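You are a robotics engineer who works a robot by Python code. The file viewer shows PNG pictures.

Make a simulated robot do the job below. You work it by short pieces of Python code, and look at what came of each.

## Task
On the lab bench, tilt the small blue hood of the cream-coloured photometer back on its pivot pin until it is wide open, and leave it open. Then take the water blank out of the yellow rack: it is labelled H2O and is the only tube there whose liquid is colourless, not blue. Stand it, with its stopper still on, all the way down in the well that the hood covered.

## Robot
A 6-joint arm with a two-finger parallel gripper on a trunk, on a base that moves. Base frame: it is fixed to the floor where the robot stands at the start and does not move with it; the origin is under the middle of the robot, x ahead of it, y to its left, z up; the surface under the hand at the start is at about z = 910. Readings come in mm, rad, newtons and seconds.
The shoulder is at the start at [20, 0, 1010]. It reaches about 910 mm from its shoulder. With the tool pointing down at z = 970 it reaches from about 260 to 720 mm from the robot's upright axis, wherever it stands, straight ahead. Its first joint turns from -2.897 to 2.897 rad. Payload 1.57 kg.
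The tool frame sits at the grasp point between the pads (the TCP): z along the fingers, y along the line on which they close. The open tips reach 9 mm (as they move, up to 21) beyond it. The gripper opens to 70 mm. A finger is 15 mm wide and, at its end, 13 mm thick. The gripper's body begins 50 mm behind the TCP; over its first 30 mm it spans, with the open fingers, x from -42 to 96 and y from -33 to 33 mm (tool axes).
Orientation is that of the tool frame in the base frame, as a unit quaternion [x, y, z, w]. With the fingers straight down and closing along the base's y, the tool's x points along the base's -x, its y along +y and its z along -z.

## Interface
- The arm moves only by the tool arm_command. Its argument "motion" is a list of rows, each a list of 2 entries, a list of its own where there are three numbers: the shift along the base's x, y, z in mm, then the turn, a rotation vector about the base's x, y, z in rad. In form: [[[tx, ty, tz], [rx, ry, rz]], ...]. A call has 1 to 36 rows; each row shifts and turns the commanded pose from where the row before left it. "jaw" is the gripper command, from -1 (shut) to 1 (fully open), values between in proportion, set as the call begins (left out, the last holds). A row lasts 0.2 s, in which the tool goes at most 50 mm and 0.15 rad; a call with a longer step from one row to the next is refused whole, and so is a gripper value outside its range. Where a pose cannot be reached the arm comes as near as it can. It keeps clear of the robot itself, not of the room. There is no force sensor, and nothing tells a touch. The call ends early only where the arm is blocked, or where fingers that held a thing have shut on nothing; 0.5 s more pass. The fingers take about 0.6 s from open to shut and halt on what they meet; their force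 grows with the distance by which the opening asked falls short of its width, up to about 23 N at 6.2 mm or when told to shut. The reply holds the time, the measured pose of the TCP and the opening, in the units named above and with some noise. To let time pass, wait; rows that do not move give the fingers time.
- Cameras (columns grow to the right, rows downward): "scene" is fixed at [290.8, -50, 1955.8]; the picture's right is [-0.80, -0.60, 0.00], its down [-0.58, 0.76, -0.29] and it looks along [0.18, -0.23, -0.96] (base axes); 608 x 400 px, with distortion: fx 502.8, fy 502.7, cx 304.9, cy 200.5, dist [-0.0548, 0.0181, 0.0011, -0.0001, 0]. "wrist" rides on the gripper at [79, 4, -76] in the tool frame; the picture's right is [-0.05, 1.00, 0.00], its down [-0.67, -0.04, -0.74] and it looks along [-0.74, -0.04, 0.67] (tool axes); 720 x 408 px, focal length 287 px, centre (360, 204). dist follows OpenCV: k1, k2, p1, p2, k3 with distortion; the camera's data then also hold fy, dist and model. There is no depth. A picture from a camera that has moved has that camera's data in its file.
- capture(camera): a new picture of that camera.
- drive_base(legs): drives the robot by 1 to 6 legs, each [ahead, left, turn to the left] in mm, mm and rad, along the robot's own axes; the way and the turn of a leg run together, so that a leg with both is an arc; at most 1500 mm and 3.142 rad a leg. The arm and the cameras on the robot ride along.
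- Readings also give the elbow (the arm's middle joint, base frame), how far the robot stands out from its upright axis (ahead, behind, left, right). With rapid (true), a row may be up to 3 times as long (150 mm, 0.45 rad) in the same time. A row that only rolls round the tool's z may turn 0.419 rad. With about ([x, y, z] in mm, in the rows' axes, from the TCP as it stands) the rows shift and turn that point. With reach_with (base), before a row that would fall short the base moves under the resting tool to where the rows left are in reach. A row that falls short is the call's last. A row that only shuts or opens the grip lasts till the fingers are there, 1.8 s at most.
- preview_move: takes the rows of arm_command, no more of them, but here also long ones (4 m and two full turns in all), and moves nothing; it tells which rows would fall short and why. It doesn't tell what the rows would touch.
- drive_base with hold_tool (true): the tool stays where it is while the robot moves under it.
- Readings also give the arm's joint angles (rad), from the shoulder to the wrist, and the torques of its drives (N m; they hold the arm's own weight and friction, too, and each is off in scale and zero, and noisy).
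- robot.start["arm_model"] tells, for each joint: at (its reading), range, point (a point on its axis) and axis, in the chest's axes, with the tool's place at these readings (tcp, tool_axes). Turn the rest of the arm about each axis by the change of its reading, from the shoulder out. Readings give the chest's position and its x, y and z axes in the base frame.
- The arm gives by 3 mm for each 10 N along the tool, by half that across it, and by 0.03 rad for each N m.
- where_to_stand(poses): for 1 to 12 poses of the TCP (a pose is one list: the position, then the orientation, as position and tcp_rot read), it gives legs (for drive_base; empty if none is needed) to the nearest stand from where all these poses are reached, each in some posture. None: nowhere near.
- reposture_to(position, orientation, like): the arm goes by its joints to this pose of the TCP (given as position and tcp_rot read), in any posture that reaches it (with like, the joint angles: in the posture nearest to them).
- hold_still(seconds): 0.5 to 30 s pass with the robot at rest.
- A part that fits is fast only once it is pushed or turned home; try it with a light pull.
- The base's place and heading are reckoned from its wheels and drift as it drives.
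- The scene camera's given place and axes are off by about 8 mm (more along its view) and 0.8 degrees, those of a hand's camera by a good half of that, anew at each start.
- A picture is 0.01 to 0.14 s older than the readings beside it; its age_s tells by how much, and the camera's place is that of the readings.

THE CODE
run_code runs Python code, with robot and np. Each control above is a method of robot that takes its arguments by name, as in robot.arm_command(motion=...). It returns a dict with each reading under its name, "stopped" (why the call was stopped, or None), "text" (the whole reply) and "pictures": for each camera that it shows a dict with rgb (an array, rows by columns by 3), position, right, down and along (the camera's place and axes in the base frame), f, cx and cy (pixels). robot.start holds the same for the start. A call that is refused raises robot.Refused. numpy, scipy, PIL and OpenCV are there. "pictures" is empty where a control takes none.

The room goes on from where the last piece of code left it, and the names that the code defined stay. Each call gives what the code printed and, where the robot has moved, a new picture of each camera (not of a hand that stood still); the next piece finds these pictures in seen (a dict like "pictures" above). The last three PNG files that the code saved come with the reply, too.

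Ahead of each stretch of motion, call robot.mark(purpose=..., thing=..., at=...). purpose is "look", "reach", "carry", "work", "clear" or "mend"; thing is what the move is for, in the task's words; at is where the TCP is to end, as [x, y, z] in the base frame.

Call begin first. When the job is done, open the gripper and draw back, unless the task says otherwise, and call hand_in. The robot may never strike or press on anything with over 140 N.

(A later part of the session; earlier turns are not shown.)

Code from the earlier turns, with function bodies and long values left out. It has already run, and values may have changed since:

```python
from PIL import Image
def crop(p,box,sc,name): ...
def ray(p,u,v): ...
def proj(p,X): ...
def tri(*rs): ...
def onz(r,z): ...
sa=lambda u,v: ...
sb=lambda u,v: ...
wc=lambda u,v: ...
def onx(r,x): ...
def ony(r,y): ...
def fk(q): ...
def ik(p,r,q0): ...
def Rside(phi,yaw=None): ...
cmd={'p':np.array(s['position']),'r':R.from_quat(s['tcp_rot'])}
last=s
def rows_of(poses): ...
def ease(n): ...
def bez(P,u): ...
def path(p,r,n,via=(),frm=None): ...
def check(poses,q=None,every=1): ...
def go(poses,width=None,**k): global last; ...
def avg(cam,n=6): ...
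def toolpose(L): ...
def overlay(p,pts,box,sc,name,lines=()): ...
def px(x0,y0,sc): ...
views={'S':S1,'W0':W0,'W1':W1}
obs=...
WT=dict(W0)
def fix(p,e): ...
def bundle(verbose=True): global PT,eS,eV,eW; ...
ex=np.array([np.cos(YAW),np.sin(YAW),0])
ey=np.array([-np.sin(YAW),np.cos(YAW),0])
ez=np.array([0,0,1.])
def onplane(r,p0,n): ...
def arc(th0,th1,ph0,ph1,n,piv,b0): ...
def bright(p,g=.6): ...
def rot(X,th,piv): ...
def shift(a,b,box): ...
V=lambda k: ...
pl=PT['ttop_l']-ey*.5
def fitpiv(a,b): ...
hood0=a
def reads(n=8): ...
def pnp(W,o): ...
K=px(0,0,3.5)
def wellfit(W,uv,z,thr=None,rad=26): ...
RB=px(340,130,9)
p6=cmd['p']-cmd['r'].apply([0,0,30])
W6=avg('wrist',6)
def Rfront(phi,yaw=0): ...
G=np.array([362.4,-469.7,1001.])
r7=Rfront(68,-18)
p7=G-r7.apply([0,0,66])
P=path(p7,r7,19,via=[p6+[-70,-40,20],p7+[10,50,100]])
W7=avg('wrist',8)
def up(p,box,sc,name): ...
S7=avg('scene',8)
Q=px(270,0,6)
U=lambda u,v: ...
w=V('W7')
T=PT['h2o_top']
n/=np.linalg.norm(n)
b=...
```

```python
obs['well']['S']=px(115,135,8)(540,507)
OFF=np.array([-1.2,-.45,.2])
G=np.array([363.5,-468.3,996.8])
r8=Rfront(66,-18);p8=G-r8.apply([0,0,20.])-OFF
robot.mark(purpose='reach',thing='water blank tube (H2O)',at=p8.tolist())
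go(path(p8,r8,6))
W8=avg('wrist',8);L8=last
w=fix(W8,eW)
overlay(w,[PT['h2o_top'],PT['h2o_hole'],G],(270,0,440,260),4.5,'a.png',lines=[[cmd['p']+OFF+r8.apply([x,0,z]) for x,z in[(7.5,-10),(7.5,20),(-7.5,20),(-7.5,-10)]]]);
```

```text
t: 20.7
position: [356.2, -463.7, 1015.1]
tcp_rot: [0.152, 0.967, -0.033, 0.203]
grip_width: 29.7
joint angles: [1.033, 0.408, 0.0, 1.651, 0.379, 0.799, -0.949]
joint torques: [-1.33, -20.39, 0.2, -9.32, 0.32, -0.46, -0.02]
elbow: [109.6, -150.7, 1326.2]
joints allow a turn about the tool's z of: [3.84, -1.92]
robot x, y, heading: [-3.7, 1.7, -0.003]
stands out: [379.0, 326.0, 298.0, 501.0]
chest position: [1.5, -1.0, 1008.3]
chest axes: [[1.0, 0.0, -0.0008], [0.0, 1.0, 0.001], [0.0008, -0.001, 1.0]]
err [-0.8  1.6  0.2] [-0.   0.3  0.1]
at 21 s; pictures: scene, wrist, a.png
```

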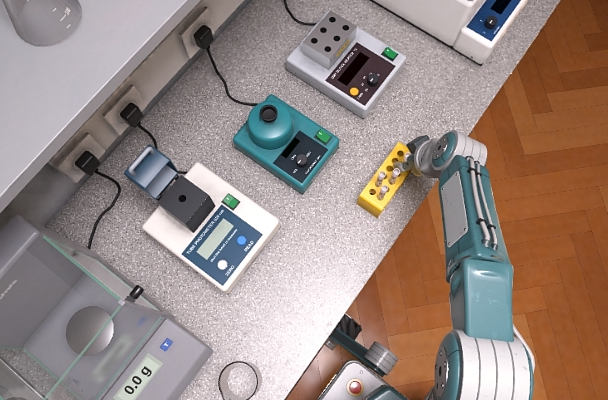

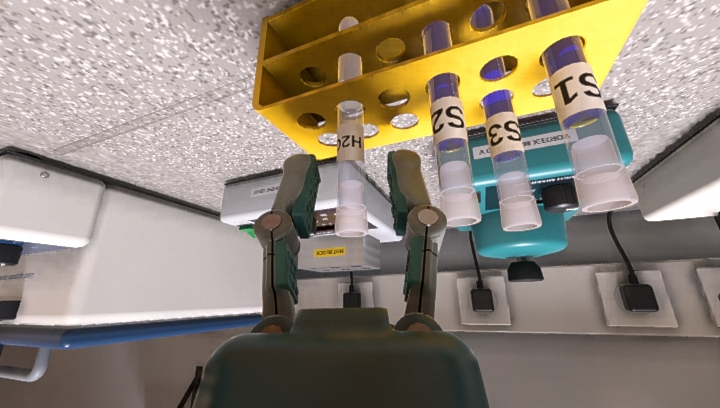

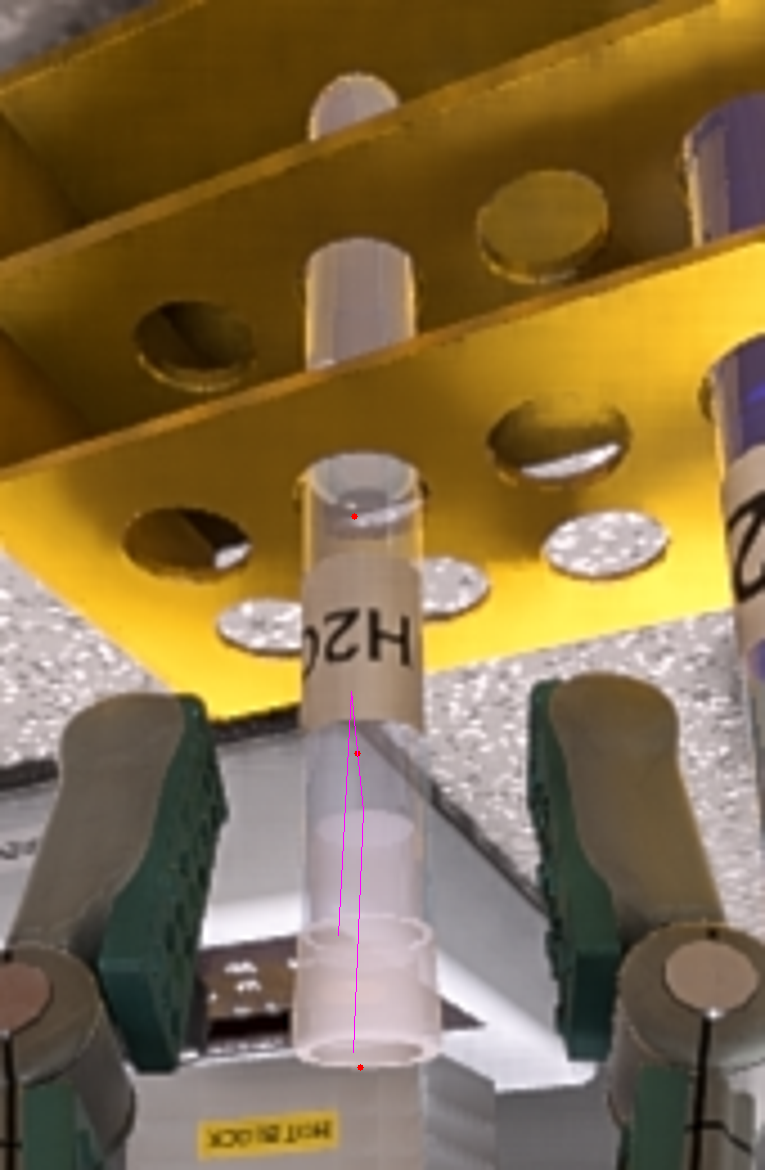

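```python
Q8=px(270,0,4.5);views['W8']=W8
obs['h2o_top']['W8']=Q8(367,1051);obs['h2o_hole']['W8']=Q8(361,492);obs['hb3']['W8']=Q8(606,544)
obs['hf5']={'W7':Q(342,455),'W8':Q8(187,544)};obs['hf3']={'W7':Q(734,316),'W8':Q8(558,440)}
obs['hm3']={'W7':Q(717,107),'W8':Q8(543,227)};obs['hm5']={'W7':Q(343,255),'W8':Q8(196,345)}
bundle(False)
for k in('h2o_top','h2o_hole','hb3','hf3','hf5','hm3','hm5','well'):print(k,PT[k])
print({k:(v[:3],np.degrees(v[3:])) for k,v in eV.items()})
def intool(W,X):
    c=(np.atleast_2d(X)-W['position'])@np.c_[W['right'],W['down'],W['along']]
    T=fix(WT,eW);return T['position']+c@np.c_[T['right'],T['down'],T['along']].T
ax=lambda z:PT['h2o_hole']+(PT['h2o_top']-PT['h2o_hole'])*(z-PT['h2o_hole'][2])/(PT['h2o_top'][2]-PT['h2o_hole'][2])
print(intool(V('W8'),[ax(z) for z in(1026,1016,1010,1000,995)]))
w=V('W8');T=PT['h2o_top'];n=T-w['position'];n[2]=0;n/=np.linalg.norm(n)
print(onplane(ray(w,*Q8(366,934)),T,n),onplane(ray(w,*Q8(354,135)),T,n),onplane(ray(w,*Q8(354,73)),T,n))
```

```text
cost 36.10612536917209 344 S [ 0.4  2.  13.1] [-0.1 -0.4 -0.9] W [ 3.2 -2.4 -0.1] [-0.1  0.  -0.2] max 2.1079312379046655
h2o_top [ 363.2 -467.8 1027.1]
h2o_hole [ 364.4 -468.5  967.7]
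hb3 [ 382.6 -446.6  968.1]
hf3 [ 362.6 -447.   968.8]
hf5 [ 362.9 -488.   969.8]
hm3 [ 359.8 -446.6  945.3]
hm5 [ 361.2 -487.1  945.2]
well [ 648.2 -127.9 1040.5]
{'W0': (array([-0.1,  0.2, -0.1]), array([-0.1, -0. ,  0. ])), 'W1': (array([-0.3, -0.4,  0.1]), array([ 0. , -0.1, -0. ])), 'W2': (array([-0.5, -0.7, -0. ]), array([ 0.1, -0. ,  0.1])), 'W3': (array([ 0.8,  0.2, -0.1]), array([-0.1,  0. , -0. ])), 'W5': (array([ 0. , -0.1,  0.2]), array([ 0.1,  0. , -0. ])), 'W6': (array([-0.3,  0.4, -0.1]), array([-0.,  0., -0.])), 'W7': (array([ 0.2, -0.4, -0.3]), array([ 0.,  0., -0.])), 'W8': (array([-0.3,  0.8,  0.2]), array([-0.1, -0. , -0. ]))}
[[-11.3  -0.8  -6.1]
 [ -7.5  -0.9   3.2]
 [ -5.2  -0.9   8.7]
 [ -1.4  -0.9  18. ]
 [  0.5  -0.9  22.6]]
[ 363.2 -467.8 1016.2] [ 363.  -468.4  920.4] [ 363.  -468.4  910.9]
at 21 s; pictures: none, as the robot has not moved
```

```python
p8b=cmd['p']+r8.apply([0,-.7,0])
go([(p8b,r8)]*3,width=7)
if 10<last['grip_width']<14:
    p9=p8b+[0,0,75]
    robot.mark(purpose='carry',thing='water blank tube (H2O)',at=p9.tolist())
    go(path(p9,r8,8))
W9=avg('wrist',8);L9=last
crop(W9,(270,0,440,260),4.5,'a.png')
```

```text
t: 21.8
position: [356.2, -466.1, 1015.8]
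tcp_rot: [0.152, 0.967, -0.033, 0.204]
grip_width: 12.2
joint angles: [1.035, 0.408, 0.0, 1.651, 0.382, 0.794, -0.955]
joint torques: [-0.64, -20.04, 0.13, -8.8, 0.32, -0.41, -0.06]
elbow: [111.9, -151.5, 1330.1]
joints allow a turn about the tool's z of: [3.84, -1.92]
robot x, y, heading: [-3.7, 1.7, -0.003]
stands out: [377.0, 326.0, 298.0, 501.0]
chest position: [1.5, -1.0, 1008.3]
chest axes: [[1.0, 0.0, -0.0008], [0.0, 1.0, 0.001], [0.0008, -0.001, 1.0]]
err [-0.5 -0.1  0.9] [-0.   0.2  0.1]
t: 23.8
position: [356.2, -466.0, 1089.8]
tcp_rot: [0.152, 0.967, -0.033, 0.204]
grip_width: 12.2
joint angles: [1.035, 0.349, 0.0, 1.525, 0.328, 0.97, -0.871]
joint torques: [-0.62, -19.65, 0.44, -9.44, 0.4, -0.38, -0.07]
elbow: [102.6, -134.1, 1338.4]
joints allow a turn about the tool's z of: [3.84, -2.094]
robot x, y, heading: [-3.7, 1.7, -0.003]
stands out: [376.0, 326.0, 298.0, 503.0]
chest position: [1.4, -0.9, 1008.3]
chest axes: [[1.0, 0.0, -0.0007], [0.0, 1.0, 0.0009], [0.0007, -0.0009, 1.0]]
err [-0.5  0.  -0.1] [-0.   0.2  0.1]
at 24 s; pictures: scene, wrist, a.png
```

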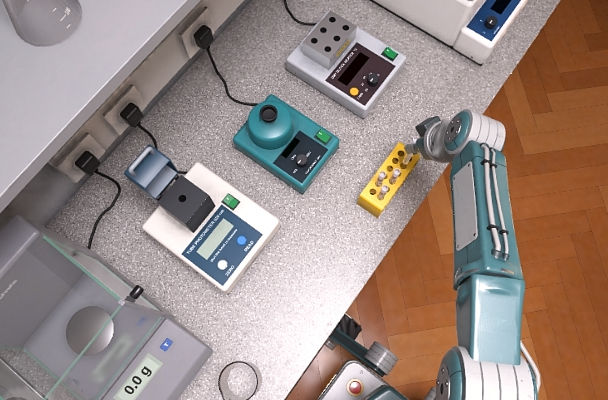

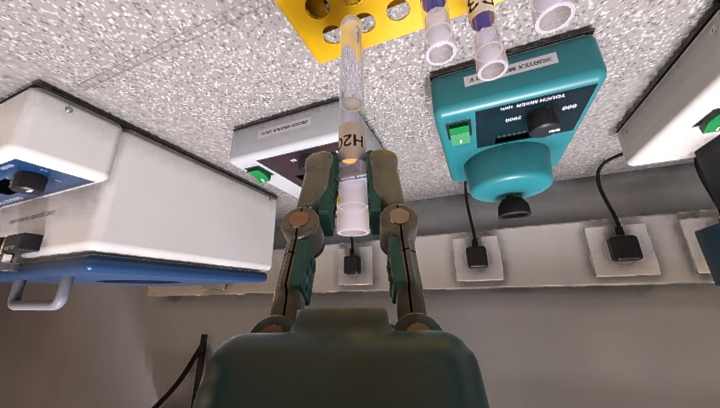

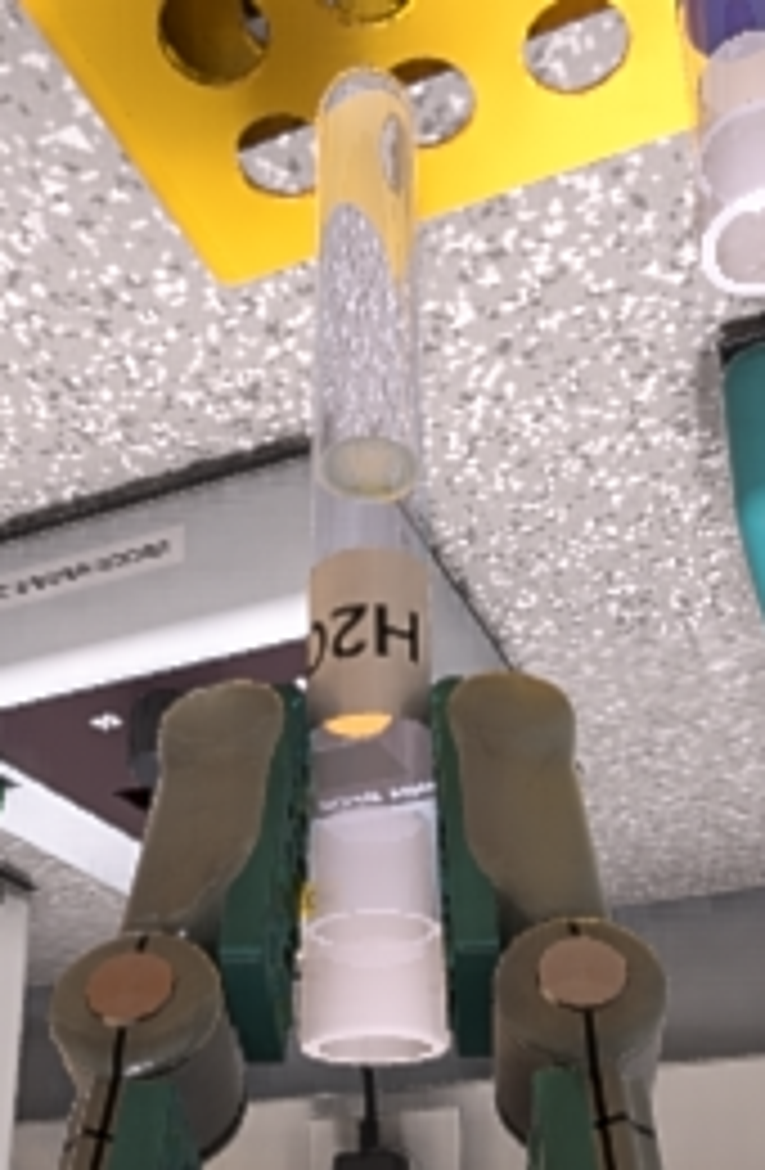

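```python
TW=fix(WT,eW)
def at_range(uv,X):
    o,d=ray(TW,*uv);return o+d*np.linalg.norm(X-o)
b_old=np.array([363.2,-468.4,920.4]);uvb=proj(V('W8'),b_old)[0]+np.array([12,-6])/4.5
tb=at_range(uvb,intool(V('W8'),b_old)[0]);tt=at_range(Q8(374,1048),intool(V('W8'),PT['h2o_top'])[0])
print(tb,tt,r8.apply(tt-tb))
well=PT['well'].copy()
r10=Rfront(66,-8);p10=well+[0,0,6+10]-r10.apply(tb)-np.array([-.8,0,0])
p9=cmd['p']
P=path(p10,r10,18,via=[p9+[0,0,85],p9+[40,20,110],p10+[-40,-50,60],p10+[0,0,35]])
print(np.array([p+r.apply(tb)-[0,0,6] for p,r in P]))
check(P,every=3);print(max(np.linalg.norm(x[0]) for x in rows_of(P)))
print('mixer top',tri(ray(fix(S7,eS),269,114),ray(fix(W9,eW),514,212)))
```

```text
[31.5  0.2 90.9] [-11.6  -0.2  -6.9] [ -0.5  -0.3 106.8]
[[ 364.9 -468.1  998.4]
 [ 366.4 -467.  1011.9]
 [ 370.4 -463.6 1027. ]
 [ 378.6 -455.8 1042.3]
 [ 392.4 -441.5 1056.7]
 [ 412.8 -419.1 1069.3]
 [ 439.7 -388.2 1079.4]
 [ 471.8 -350.1 1086.8]
 [ 506.8 -307.5 1091.1]
 [ 541.9 -264.1 1092.6]
 [ 574.  -223.8 1091.2]
 [ 600.8 -189.7 1087.4]
 [ 621.2 -163.6 1081.8]
 [ 635.  -145.9 1075. ]
 [ 643.2 -135.4 1067.7]
 [ 647.2 -130.2 1060.8]
 [ 648.7 -128.3 1054.9]
 [ 649.  -127.9 1050.5]]
[ 357.  -465.8 1100.2] [ 59.2  20.2  -0.   85.7  18.6  57.1 -49.3] wrist [ 283.  -442.1 1274.8]
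[ 370.6 -453.7 1144.2] [ 57.3  19.   -0.   80.3  17.3  63.1 -46.4] wrist [ 296.1 -431.7 1318.8]
[ 431.7 -386.4 1181.3] [ 47.4  16.4   0.   78.1  14.   65.7 -36.6] wrist [ 356.4 -367.  1355.9]
[ 533.8 -262.6 1194.4] [ 29.3  17.3   0.   74.8   7.5  65.1 -18.9] wrist [ 457.9 -246.  1369. ]
[ 613.1 -162.4 1183.6] [16.1 23.6 -0.  67.3  2.6 65.2 -6.5] wrist [ 536.6 -148.6 1358.2]
[ 639.1 -129.2 1162.6] [12.3 26.7  0.  66.1  1.6 63.3 -4.1] wrist [ 562.2 -117.6 1337.2]
[ 640.8 -127.  1152.4] [12.1 26.8 -0.  67.5  1.8 61.8 -4.6] wrist [ 563.9 -116.2 1327. ]
55.70795633402474
mixer top (array([ 633. , -367.5, 1031.9]), [0.1, 0.1])
at 24 s; pictures: none, as the robot has not moved
```

```python
P=path(p10,r10,22,via=[p9+[0,0,85],p9+[40,20,110],p10+[-40,-50,60],p10+[0,0,35]])
robot.mark(purpose='carry',thing='water blank tube (H2O)',at=p10.tolist())
go(P)
W10=avg('wrist',10);L10=last;S10=avg('scene',8)
overlay(bright(fix(W10,eW)),[well]+[PT[k] for k in('ttop_bl','ttop_br')],(250,0,460,140),6,'a.png')
crop(bright(W10),(320,0,385,45),18,'b.png')
crop(bright(S10),(135,150,235,240),9,'c.png')
```

```text
t: 29.4
position: [641.5, -126.9, 1154.6]
tcp_rot: [0.067, 0.976, -0.013, 0.206]
grip_width: 12.2
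joint angles: [0.213, 0.459, 0.0, 1.183, 0.035, 1.082, -0.084]
joint torques: [-0.54, -21.63, 0.27, -9.98, -0.03, -0.51, -0.1]
elbow: [209.1, -40.3, 1319.2]
joints allow a turn about the tool's z of: [2.967, -2.793]
robot x, y, heading: [-3.7, 1.7, -0.003]
stands out: [658.0, 324.0, 300.0, 285.0]
chest position: [1.9, 0.4, 1007.6]
chest axes: [[1.0, 0.0, -0.0014], [0.0, 1.0, -0.0003], [0.0014, 0.0003, 1.0]]
err [0.7 0.1 2.2] [0.2 0.2 0.2]
at 29 s; pictures: scene, wrist, a.png, b.png, c.png
```

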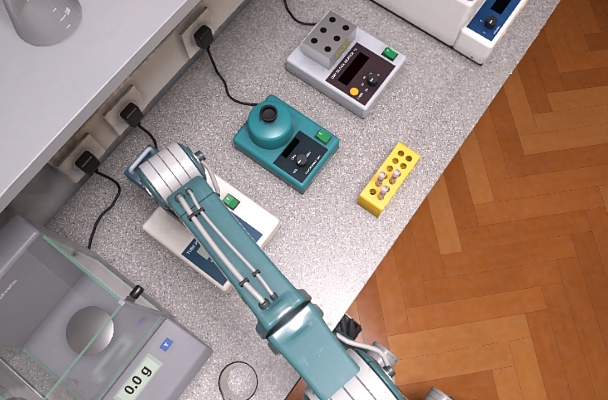

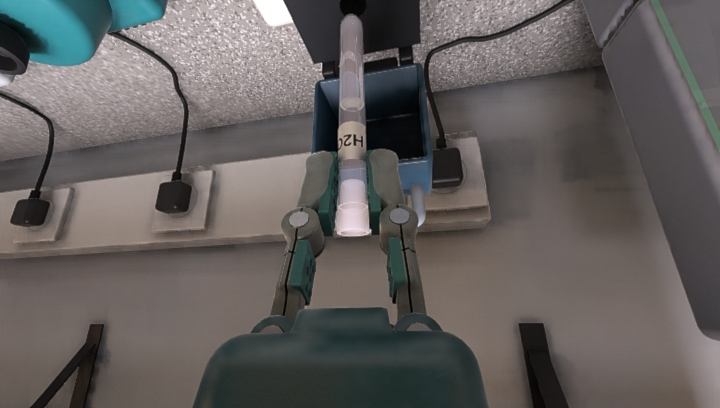

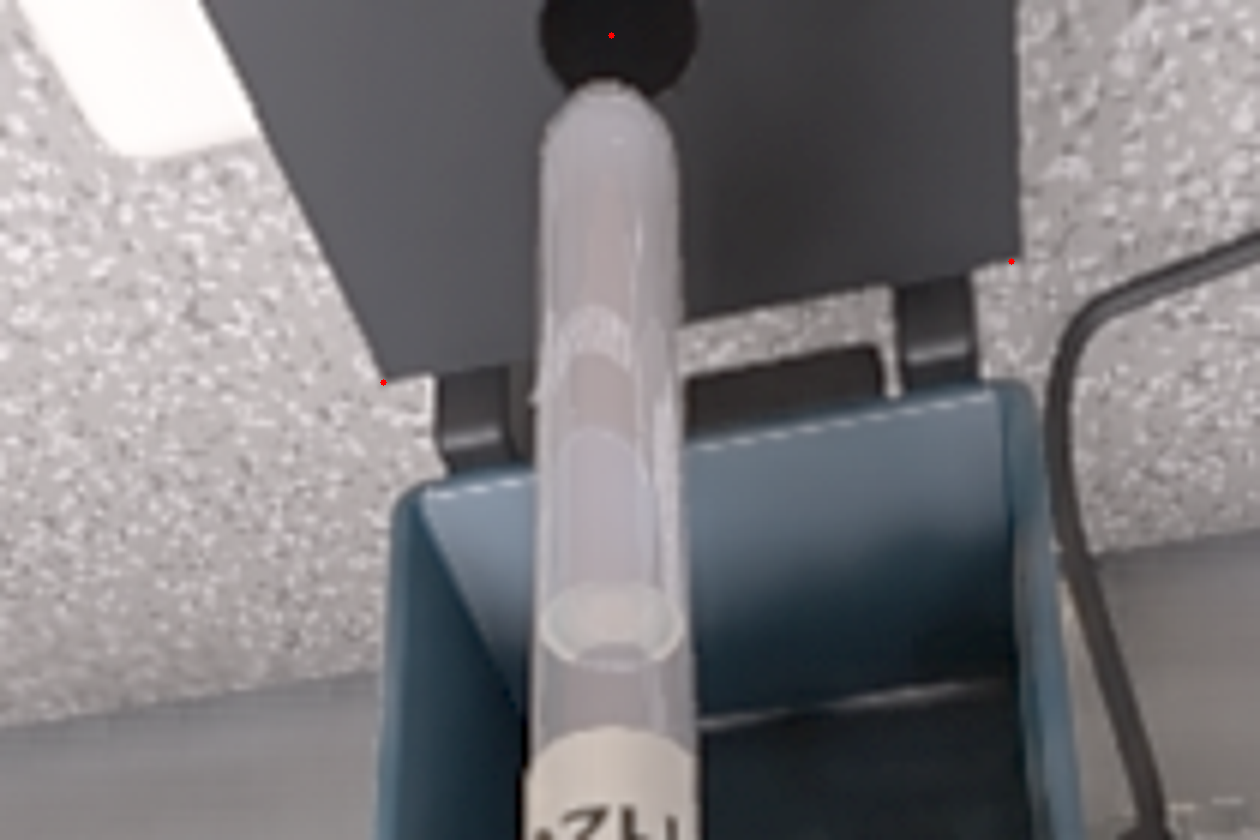

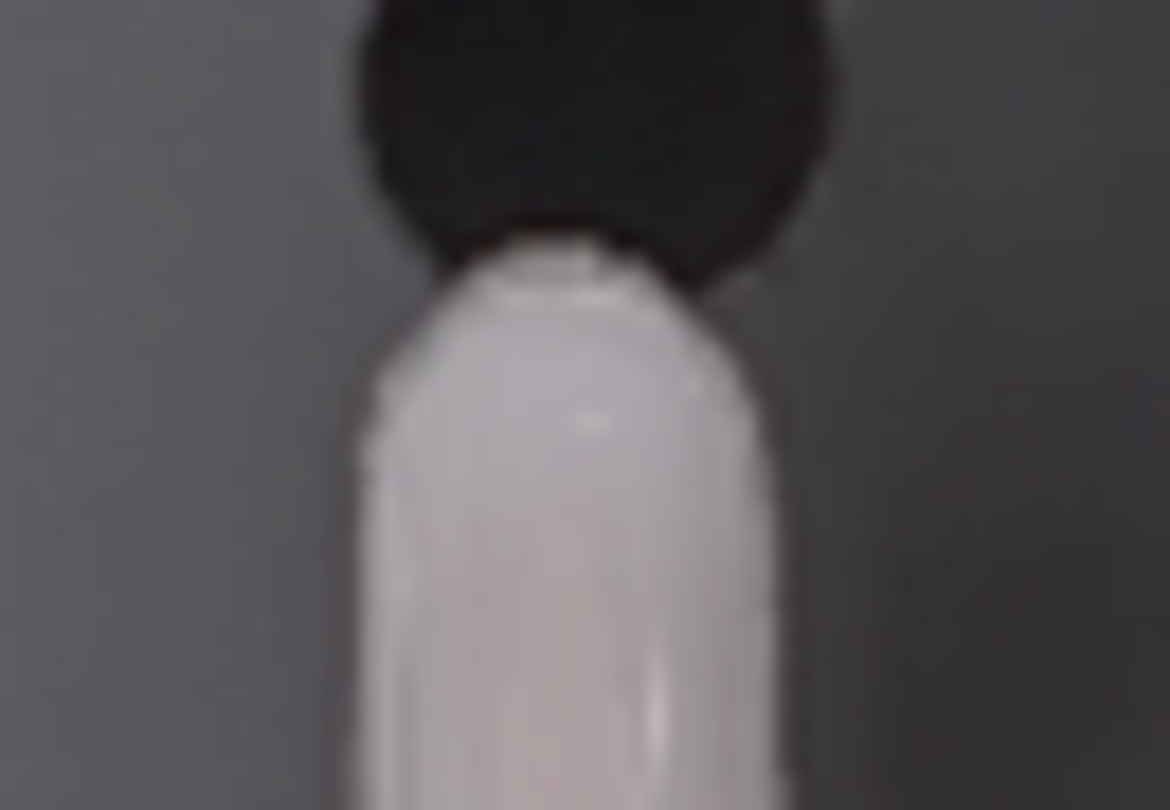

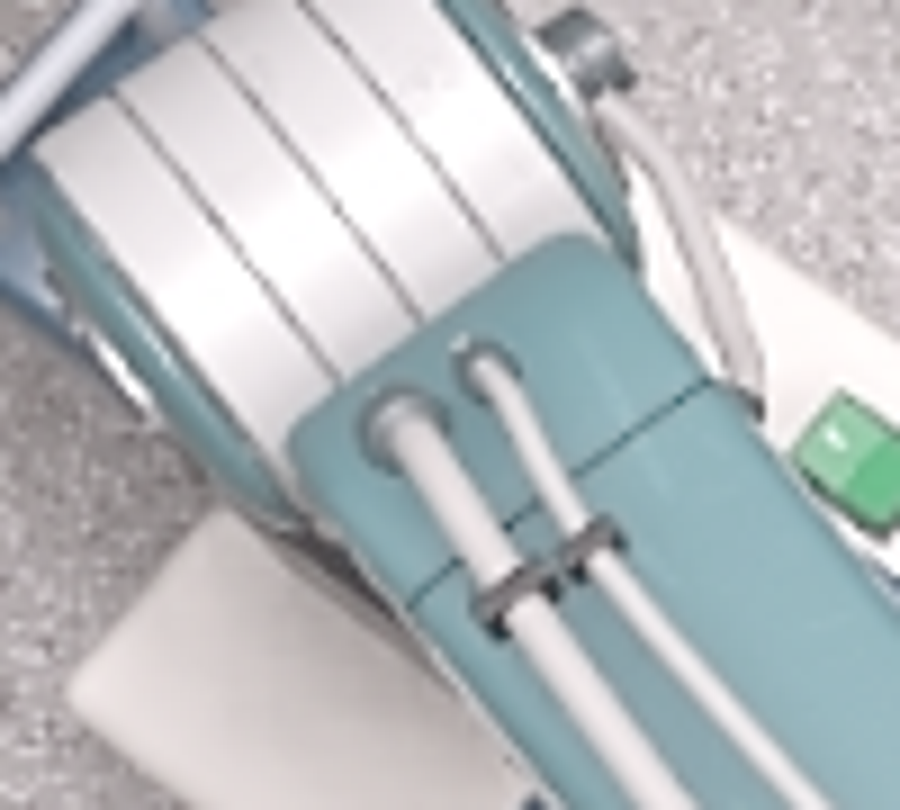

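```python
Q10=px(250,0,6);Z10=px(320,0,18);views['W10']=W10
obs['well']['W10']=Z10(598,88);obs['ttop_bl']['W10']=Q10(1021,256);obs['ttop_br']['W10']=Q10(387,383)
bundle(False);w=V('W10')
def fromtool(W,X):
    T=fix(WT,eW);c=(np.atleast_2d(X)-T['position'])@np.c_[T['right'],T['down'],T['along']]
    return W['position']+c@np.c_[W['right'],W['down'],W['along']].T
print('well',PT['well'],'tube foot centre',fromtool(w,tb),'top',fromtool(w,tt))
c=fromtool(w,tb)[0];d=c-w['position'];d/=np.linalg.norm(d);u=np.cross(d,ez);u/=np.linalg.norm(u);v=np.cross(d,u)
an=np.linspace(0,2*np.pi,40)
ring=lambda c,r,u,v:[c+r*(np.cos(a)*u+np.sin(a)*v) for a in an]
i1=overlay(bright(w),[],(330,0,375,45),14,None,lines=[ring(c,6,u,v),ring(PT['well'],7.2,ex,ey),ring(np.r_[c[:2],PT['well'][2]],6,ex,ey)])
w9=dict(w);w9['rgb']=W9['rgb'];w8=dict(w);w8['rgb']=W8['rgb']
Image.fromarray(np.hstack([i1]+[overlay(x,[],(330,0,375,45),14,None,lines=[ring(c,6,u,v)]) for x in(w9,w8)])).save('a.png')
```

```text
cost 37.21878815254427 356 S [ 0.2  2.1 12.9] [-0.1 -0.4 -0.9] W [ 3.2 -2.4 -0.2] [-0.   0.  -0.2] max 2.1248047322238035
well [ 648.  -127.8 1040.5] tube foot centre [[ 647.6 -128.6 1057.7]] top [[ 647.2 -129.  1164.5]]
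at 29 s; pictures: a.png
```

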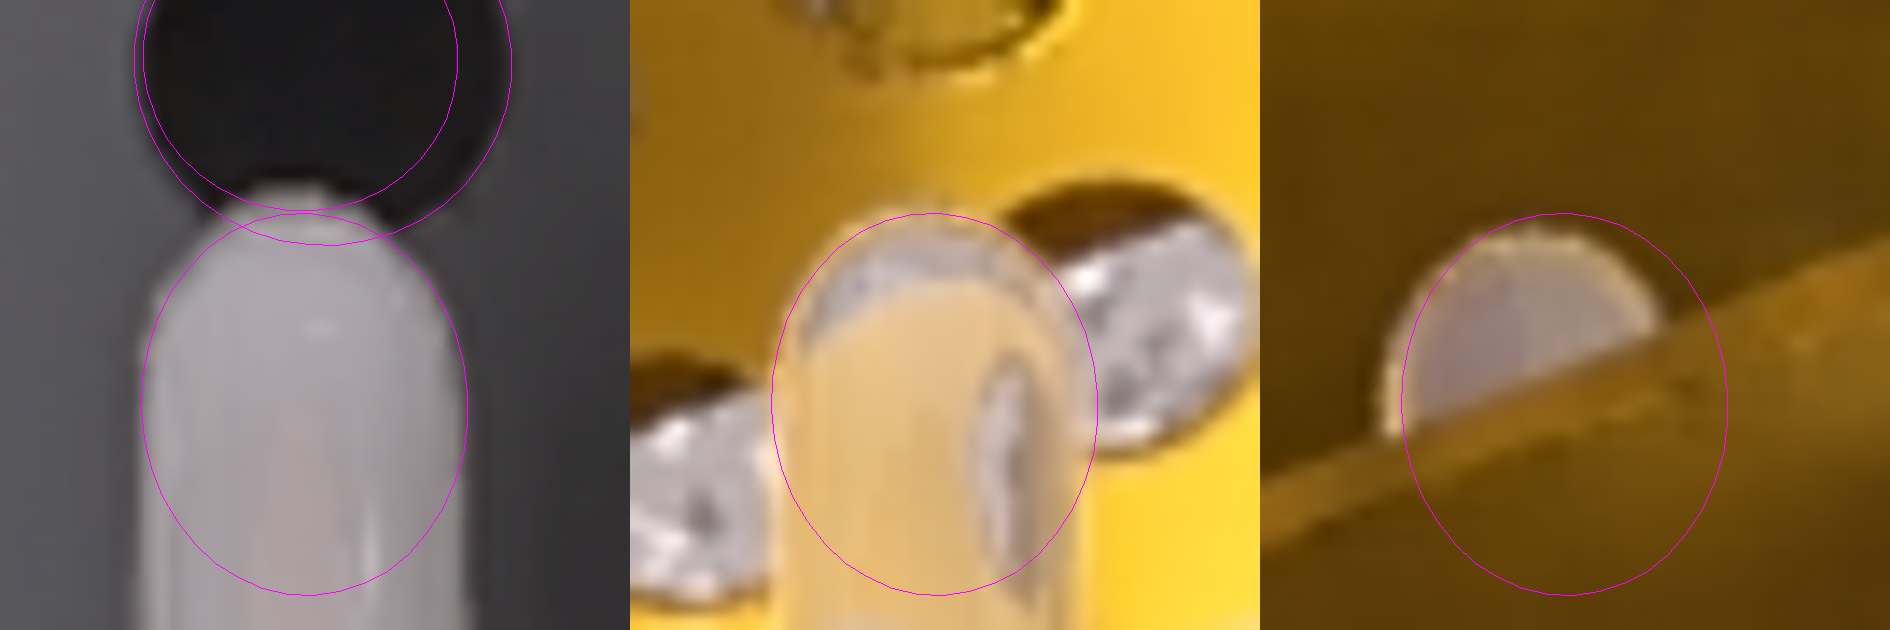

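```python
z_entry=cmd['p'][2]-(1057.7-6-1040.5)   # commanded z at which the foot is level with the rim
p11=np.r_[cmd['p'][:2]+[1.1,.8],z_entry-20]
robot.mark(purpose='carry',thing='water blank tube (H2O)',at=p11.tolist())
go(path(p11,r10,7,via=[p11+[0,0,29],p11+[0,0,20]]))
def inspect(name='a.png'):
    W=avg('wrist',8);w=fix(W,eW)
    print('foot',fromtool(w,tb),'top',fromtool(w,tt))
    f,t=fromtool(w,tb)[0],fromtool(w,tt)[0];c=f+(t-f)*(PT['well'][2]-f[2])/(t[2]-f[2])
    overlay(bright(w),[PT[k] for k in('ttop_bl','ttop_br','ttop_l','ttop_r')],(240,0,480,245),4.5,name,lines=[ring(c,7.2,ex,ey)])
    return W
W11=inspect()
crop(bright(W11),(320,20,385,70),16,'b.png')
```

```text
t: 31.1
position: [639.5, -127.1, 1122.6]
tcp_rot: [0.067, 0.976, -0.013, 0.206]
grip_width: 12.2
joint angles: [0.211, 0.461, 0.0, 1.264, 0.035, 0.998, -0.086]
joint torques: [-0.51, -22.67, 0.13, -9.72, -0.03, -0.68, -0.02]
elbow: [210.8, -40.8, 1315.5]
joints allow a turn about the tool's z of: [2.967, -2.793]
robot x, y, heading: [-3.7, 1.7, -0.003]
stands out: [659.0, 324.0, 300.0, 285.0]
chest position: [1.9, 0.4, 1007.6]
chest axes: [[1.0, 0.0, -0.0015], [0.0, 1.0, -0.0003], [0.0015, 0.0003, 1.0]]
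err [-2.4 -0.9  1.4] [0.2 0.2 0.2]
foot [[ 647.7 -129.  1027. ]] top [[ 647.5 -129.3 1133.8]]
at 31 s; pictures: scene, wrist, a.png, b.png
```

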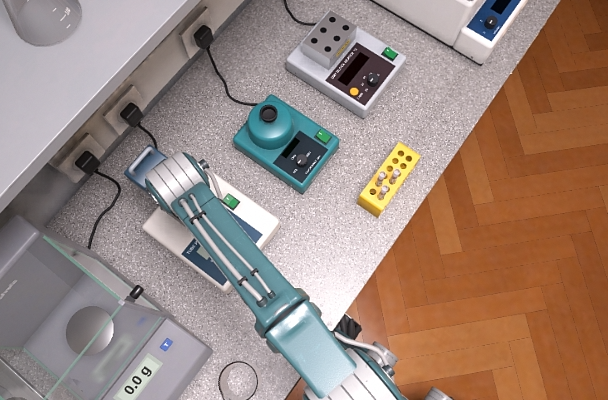

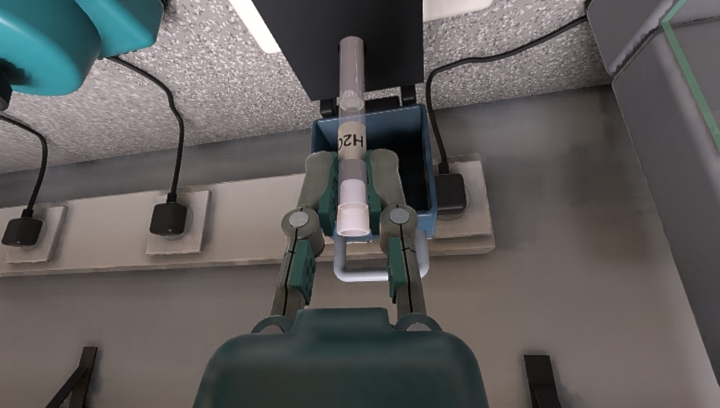

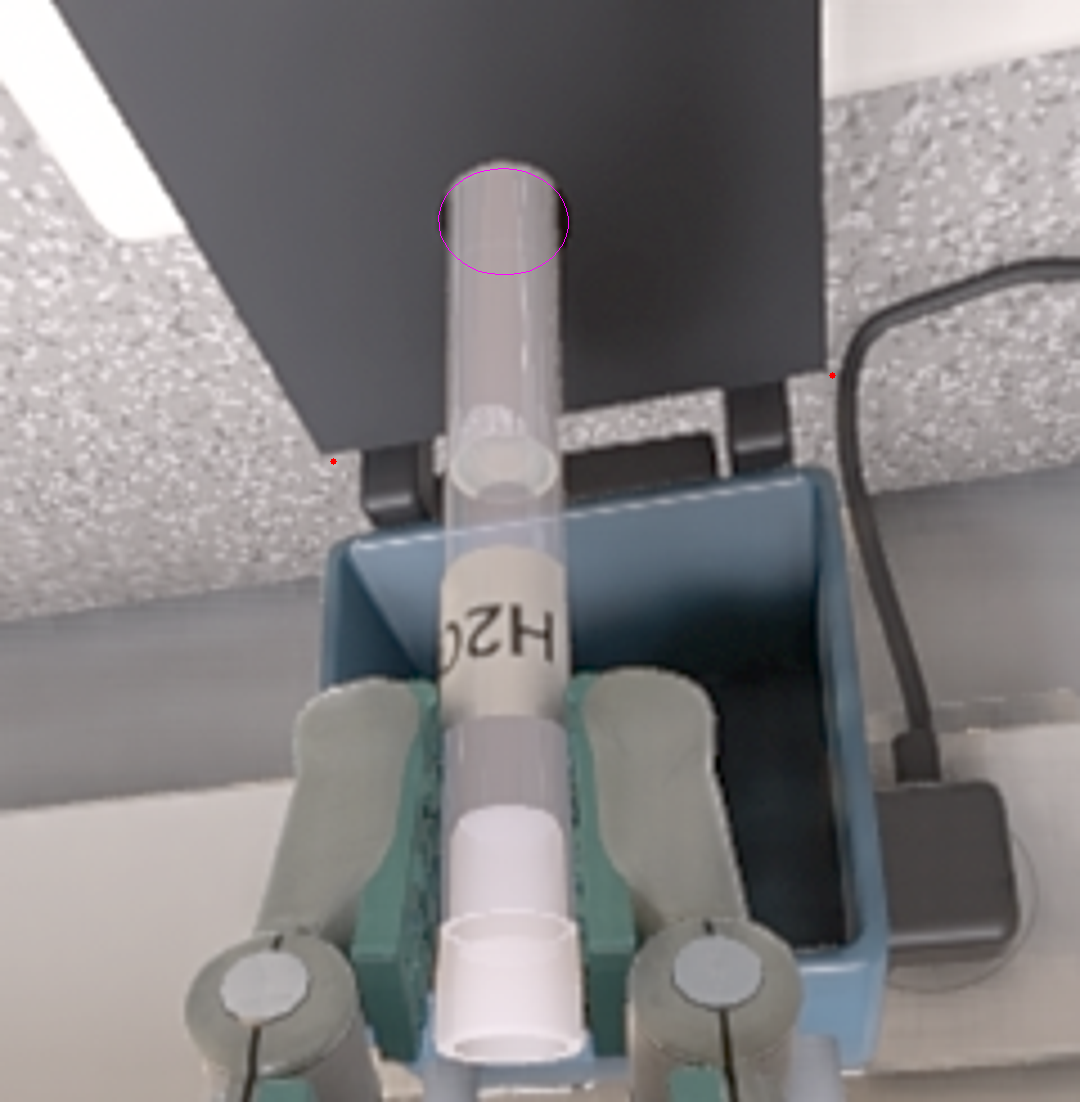

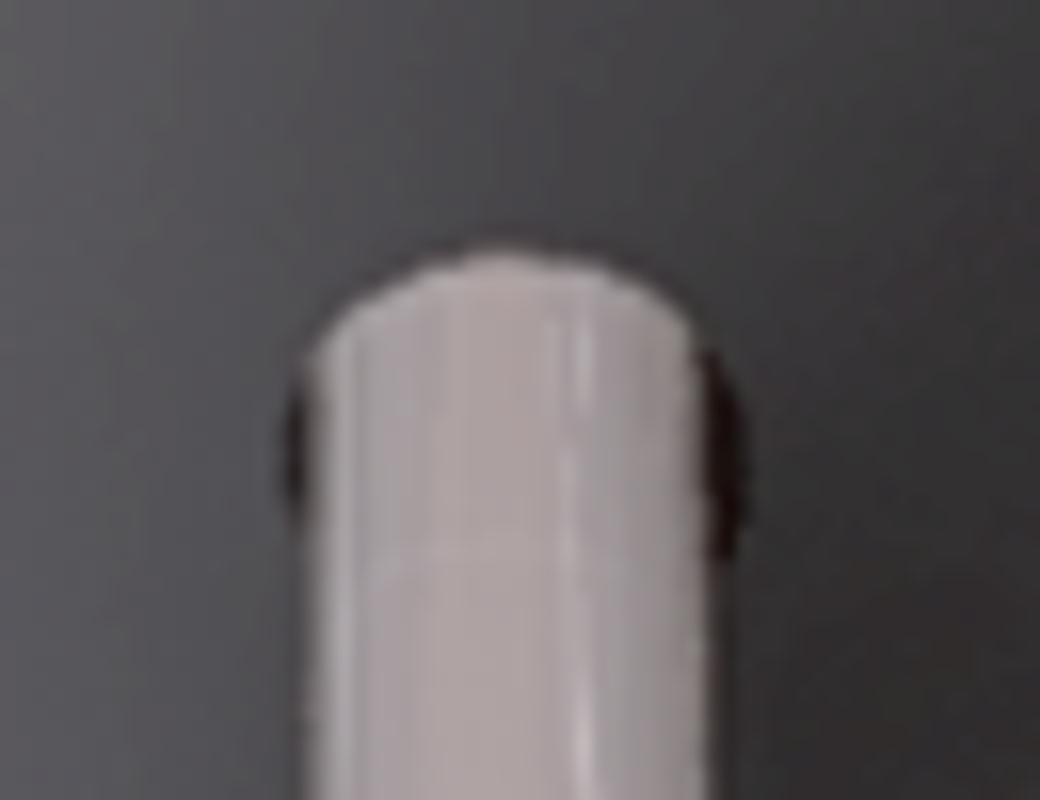

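```python
p12=np.r_[cmd['p'][:2],z_entry-67]
robot.mark(purpose='carry',thing='water blank tube (H2O)',at=p12.tolist())
go(path(p12,r10,8,via=[p12+[0,0,14]]))
W12=inspect()
print('slip px',shift(W11,W12,(338,130,366,152)))
```

```text
t: 33.0
position: [640.8, -126.6, 1076.6]
tcp_rot: [0.067, 0.976, -0.013, 0.206]
grip_width: 12.2
joint angles: [0.209, 0.478, 0.0, 1.37, 0.038, 0.876, -0.089]
joint torques: [-0.62, -22.38, -0.05, -10.0, 0.04, -0.68, -0.07]
elbow: [213.2, -41.5, 1313.2]
joints allow a turn about the tool's z of: [2.967, -2.793]
robot x, y, heading: [-3.7, 1.7, -0.003]
stands out: [659.0, 324.0, 300.0, 285.0]
chest position: [1.9, 0.3, 1007.6]
chest axes: [[1.0, 0.0, -0.0015], [0.0, 1.0, -0.0002], [0.0015, 0.0002, 1.0]]
err [-1.1 -0.4  2.4] [0.2 0.2 0.2]
foot [[ 648.2 -127.9  979.9]] top [[ 648.  -128.4 1086.7]]
slip px [-0.009999999776482582, -0.05999999865889549]
at 33 s; pictures: scene, wrist, a.png
```

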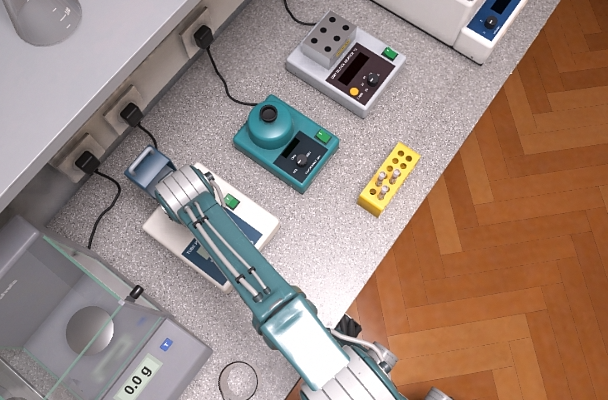

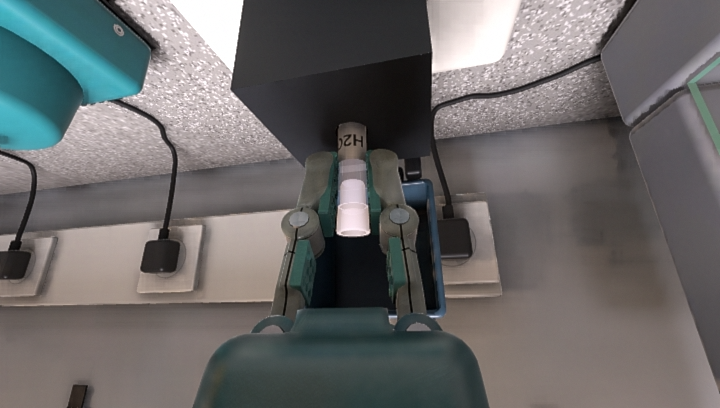

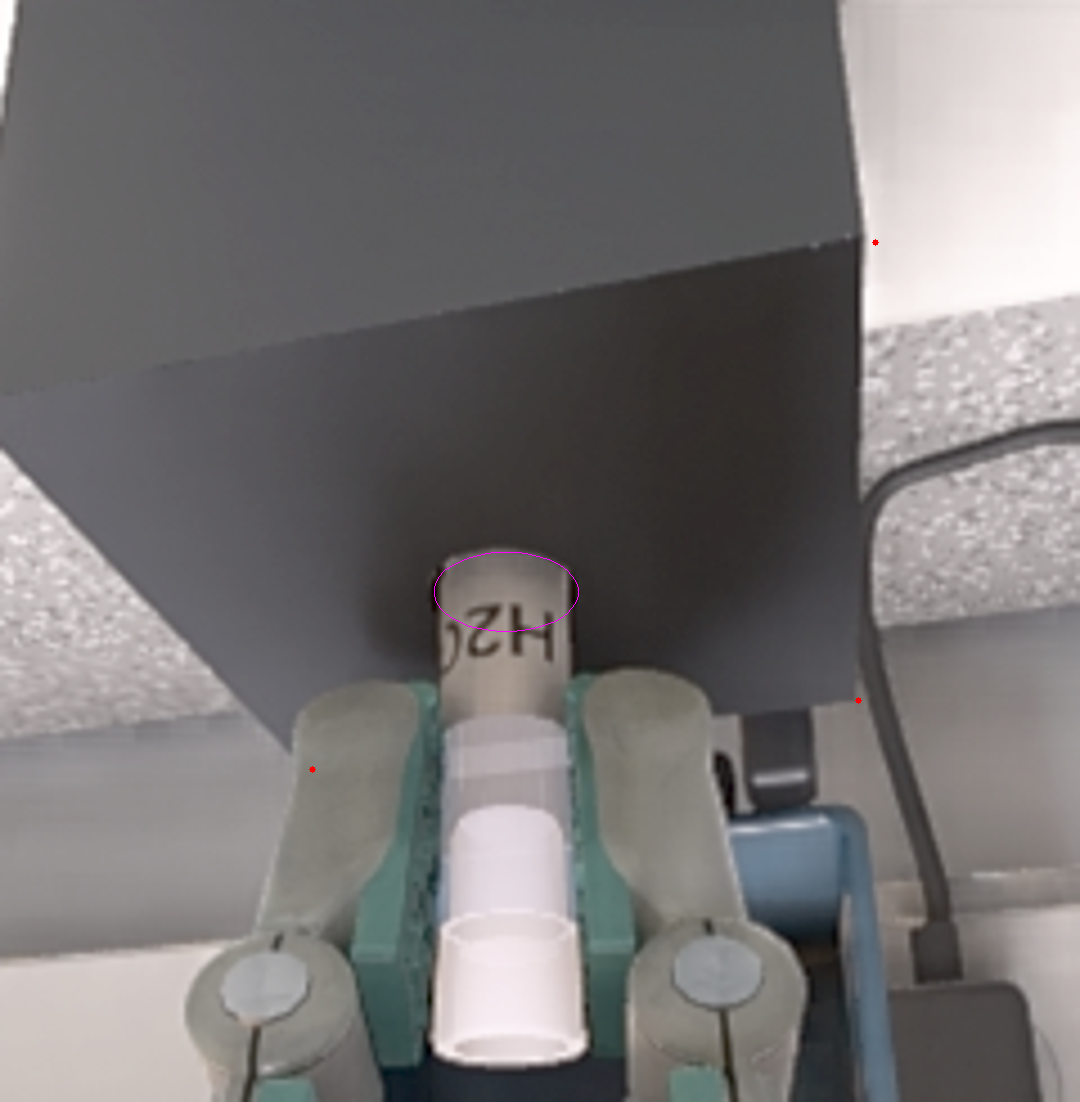

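```python
p13=np.r_[cmd['p'][:2],z_entry-71]
robot.mark(purpose='carry',thing='water blank tube (H2O)',at=p13.tolist())
go(path(p13,r10,3))
W13=inspect()
print('slip px',shift(W12,W13,(338,195,368,235)))
```

```text
t: 33.9
position: [640.6, -125.1, 1071.2]
tcp_rot: [0.067, 0.976, -0.013, 0.206]
grip_width: 12.2
joint angles: [0.209, 0.478, 0.0, 1.381, 0.038, 0.866, -0.087]
joint torques: [-0.82, -23.03, 0.6, -9.19, -0.04, -0.67, -0.07]
elbow: [213.2, -41.5, 1313.2]
joints allow a turn about the tool's z of: [2.967, -2.793]
robot x, y, heading: [-3.7, 1.7, -0.003]
stands out: [659.0, 324.0, 300.0, 285.0]
chest position: [1.9, 0.4, 1007.6]
chest axes: [[1.0, 0.0, -0.0015], [0.0, 1.0, -0.0003], [0.0015, 0.0003, 1.0]]
err [-1.3  1.1  1. ] [0.2 0.2 0.2]
foot [[ 648.6 -127.3  974.6]] top [[ 648.4 -127.7 1081.4]]
slip px [0.029999999329447746, -0.029999999329447746]
at 34 s; pictures: scene, wrist, a.png
```

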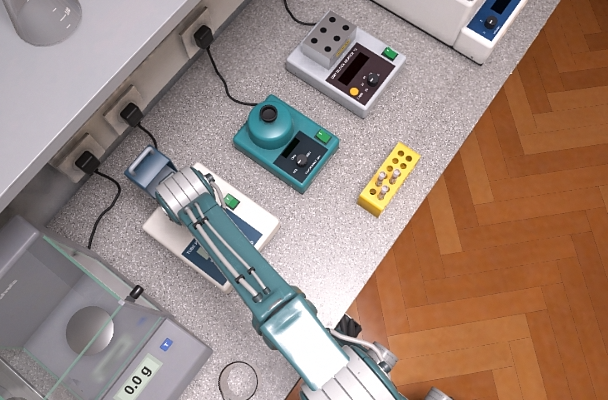

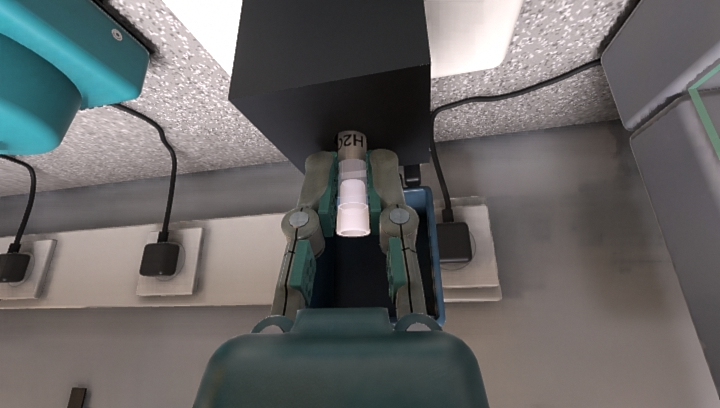

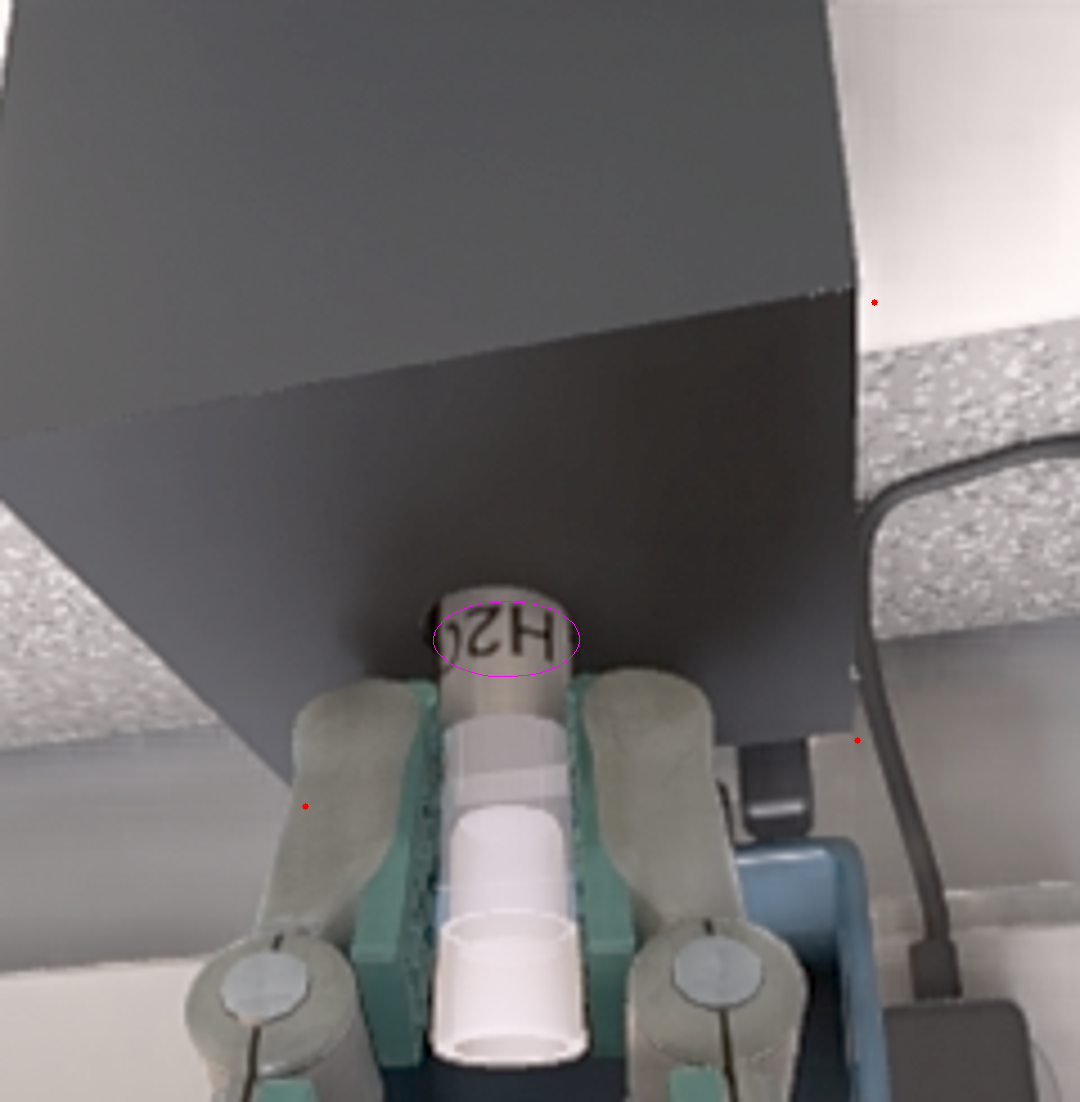

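```python
p14=np.r_[cmd['p'][:2]+[0,-.4],z_entry-75]
robot.mark(purpose='carry',thing='water blank tube (H2O)',at=p14.tolist())
go(path(p14,r10,3))
W14=inspect()
print('slip px',shift(W12,W14,(338,195,368,235)),'tower px',shift(W12,W13,(400,35,445,90)),shift(W13,W14,(400,45,445,100)))
```

```text
t: 35.0
position: [641.4, -126.6, 1071.6]
tcp_rot: [0.068, 0.976, -0.013, 0.208]
grip_width: 12.2
joint angles: [0.211, 0.48, 0.0, 1.381, 0.042, 0.86, -0.091]
joint torques: [-0.65, -17.72, 0.51, -7.18, 0.02, -0.29, -0.05]
elbow: [215.2, -42.0, 1316.6]
joints allow a turn about the tool's z of: [2.967, -2.793]
robot x, y, heading: [-3.7, 1.7, -0.003]
stands out: [659.0, 325.0, 300.0, 285.0]
chest position: [1.5, 0.5, 1007.6]
chest axes: [[1.0, 0.0, -0.0011], [0.0, 1.0, -0.0004], [0.0011, 0.0004, 1.0]]
err [-0.5  0.   5.4] [ 0.2 -0.1  0.1]
foot [[ 649.  -127.7  975.2]] top [[ 648.5 -128.2 1082. ]]
slip px [-0.23999999463558197, 0.05999999865889549] tower px [-1.2799999713897705, 5.199999809265137] [3.4100000858306885, -0.6100000143051147]
at 35 s; pictures: scene, wrist, a.png
```

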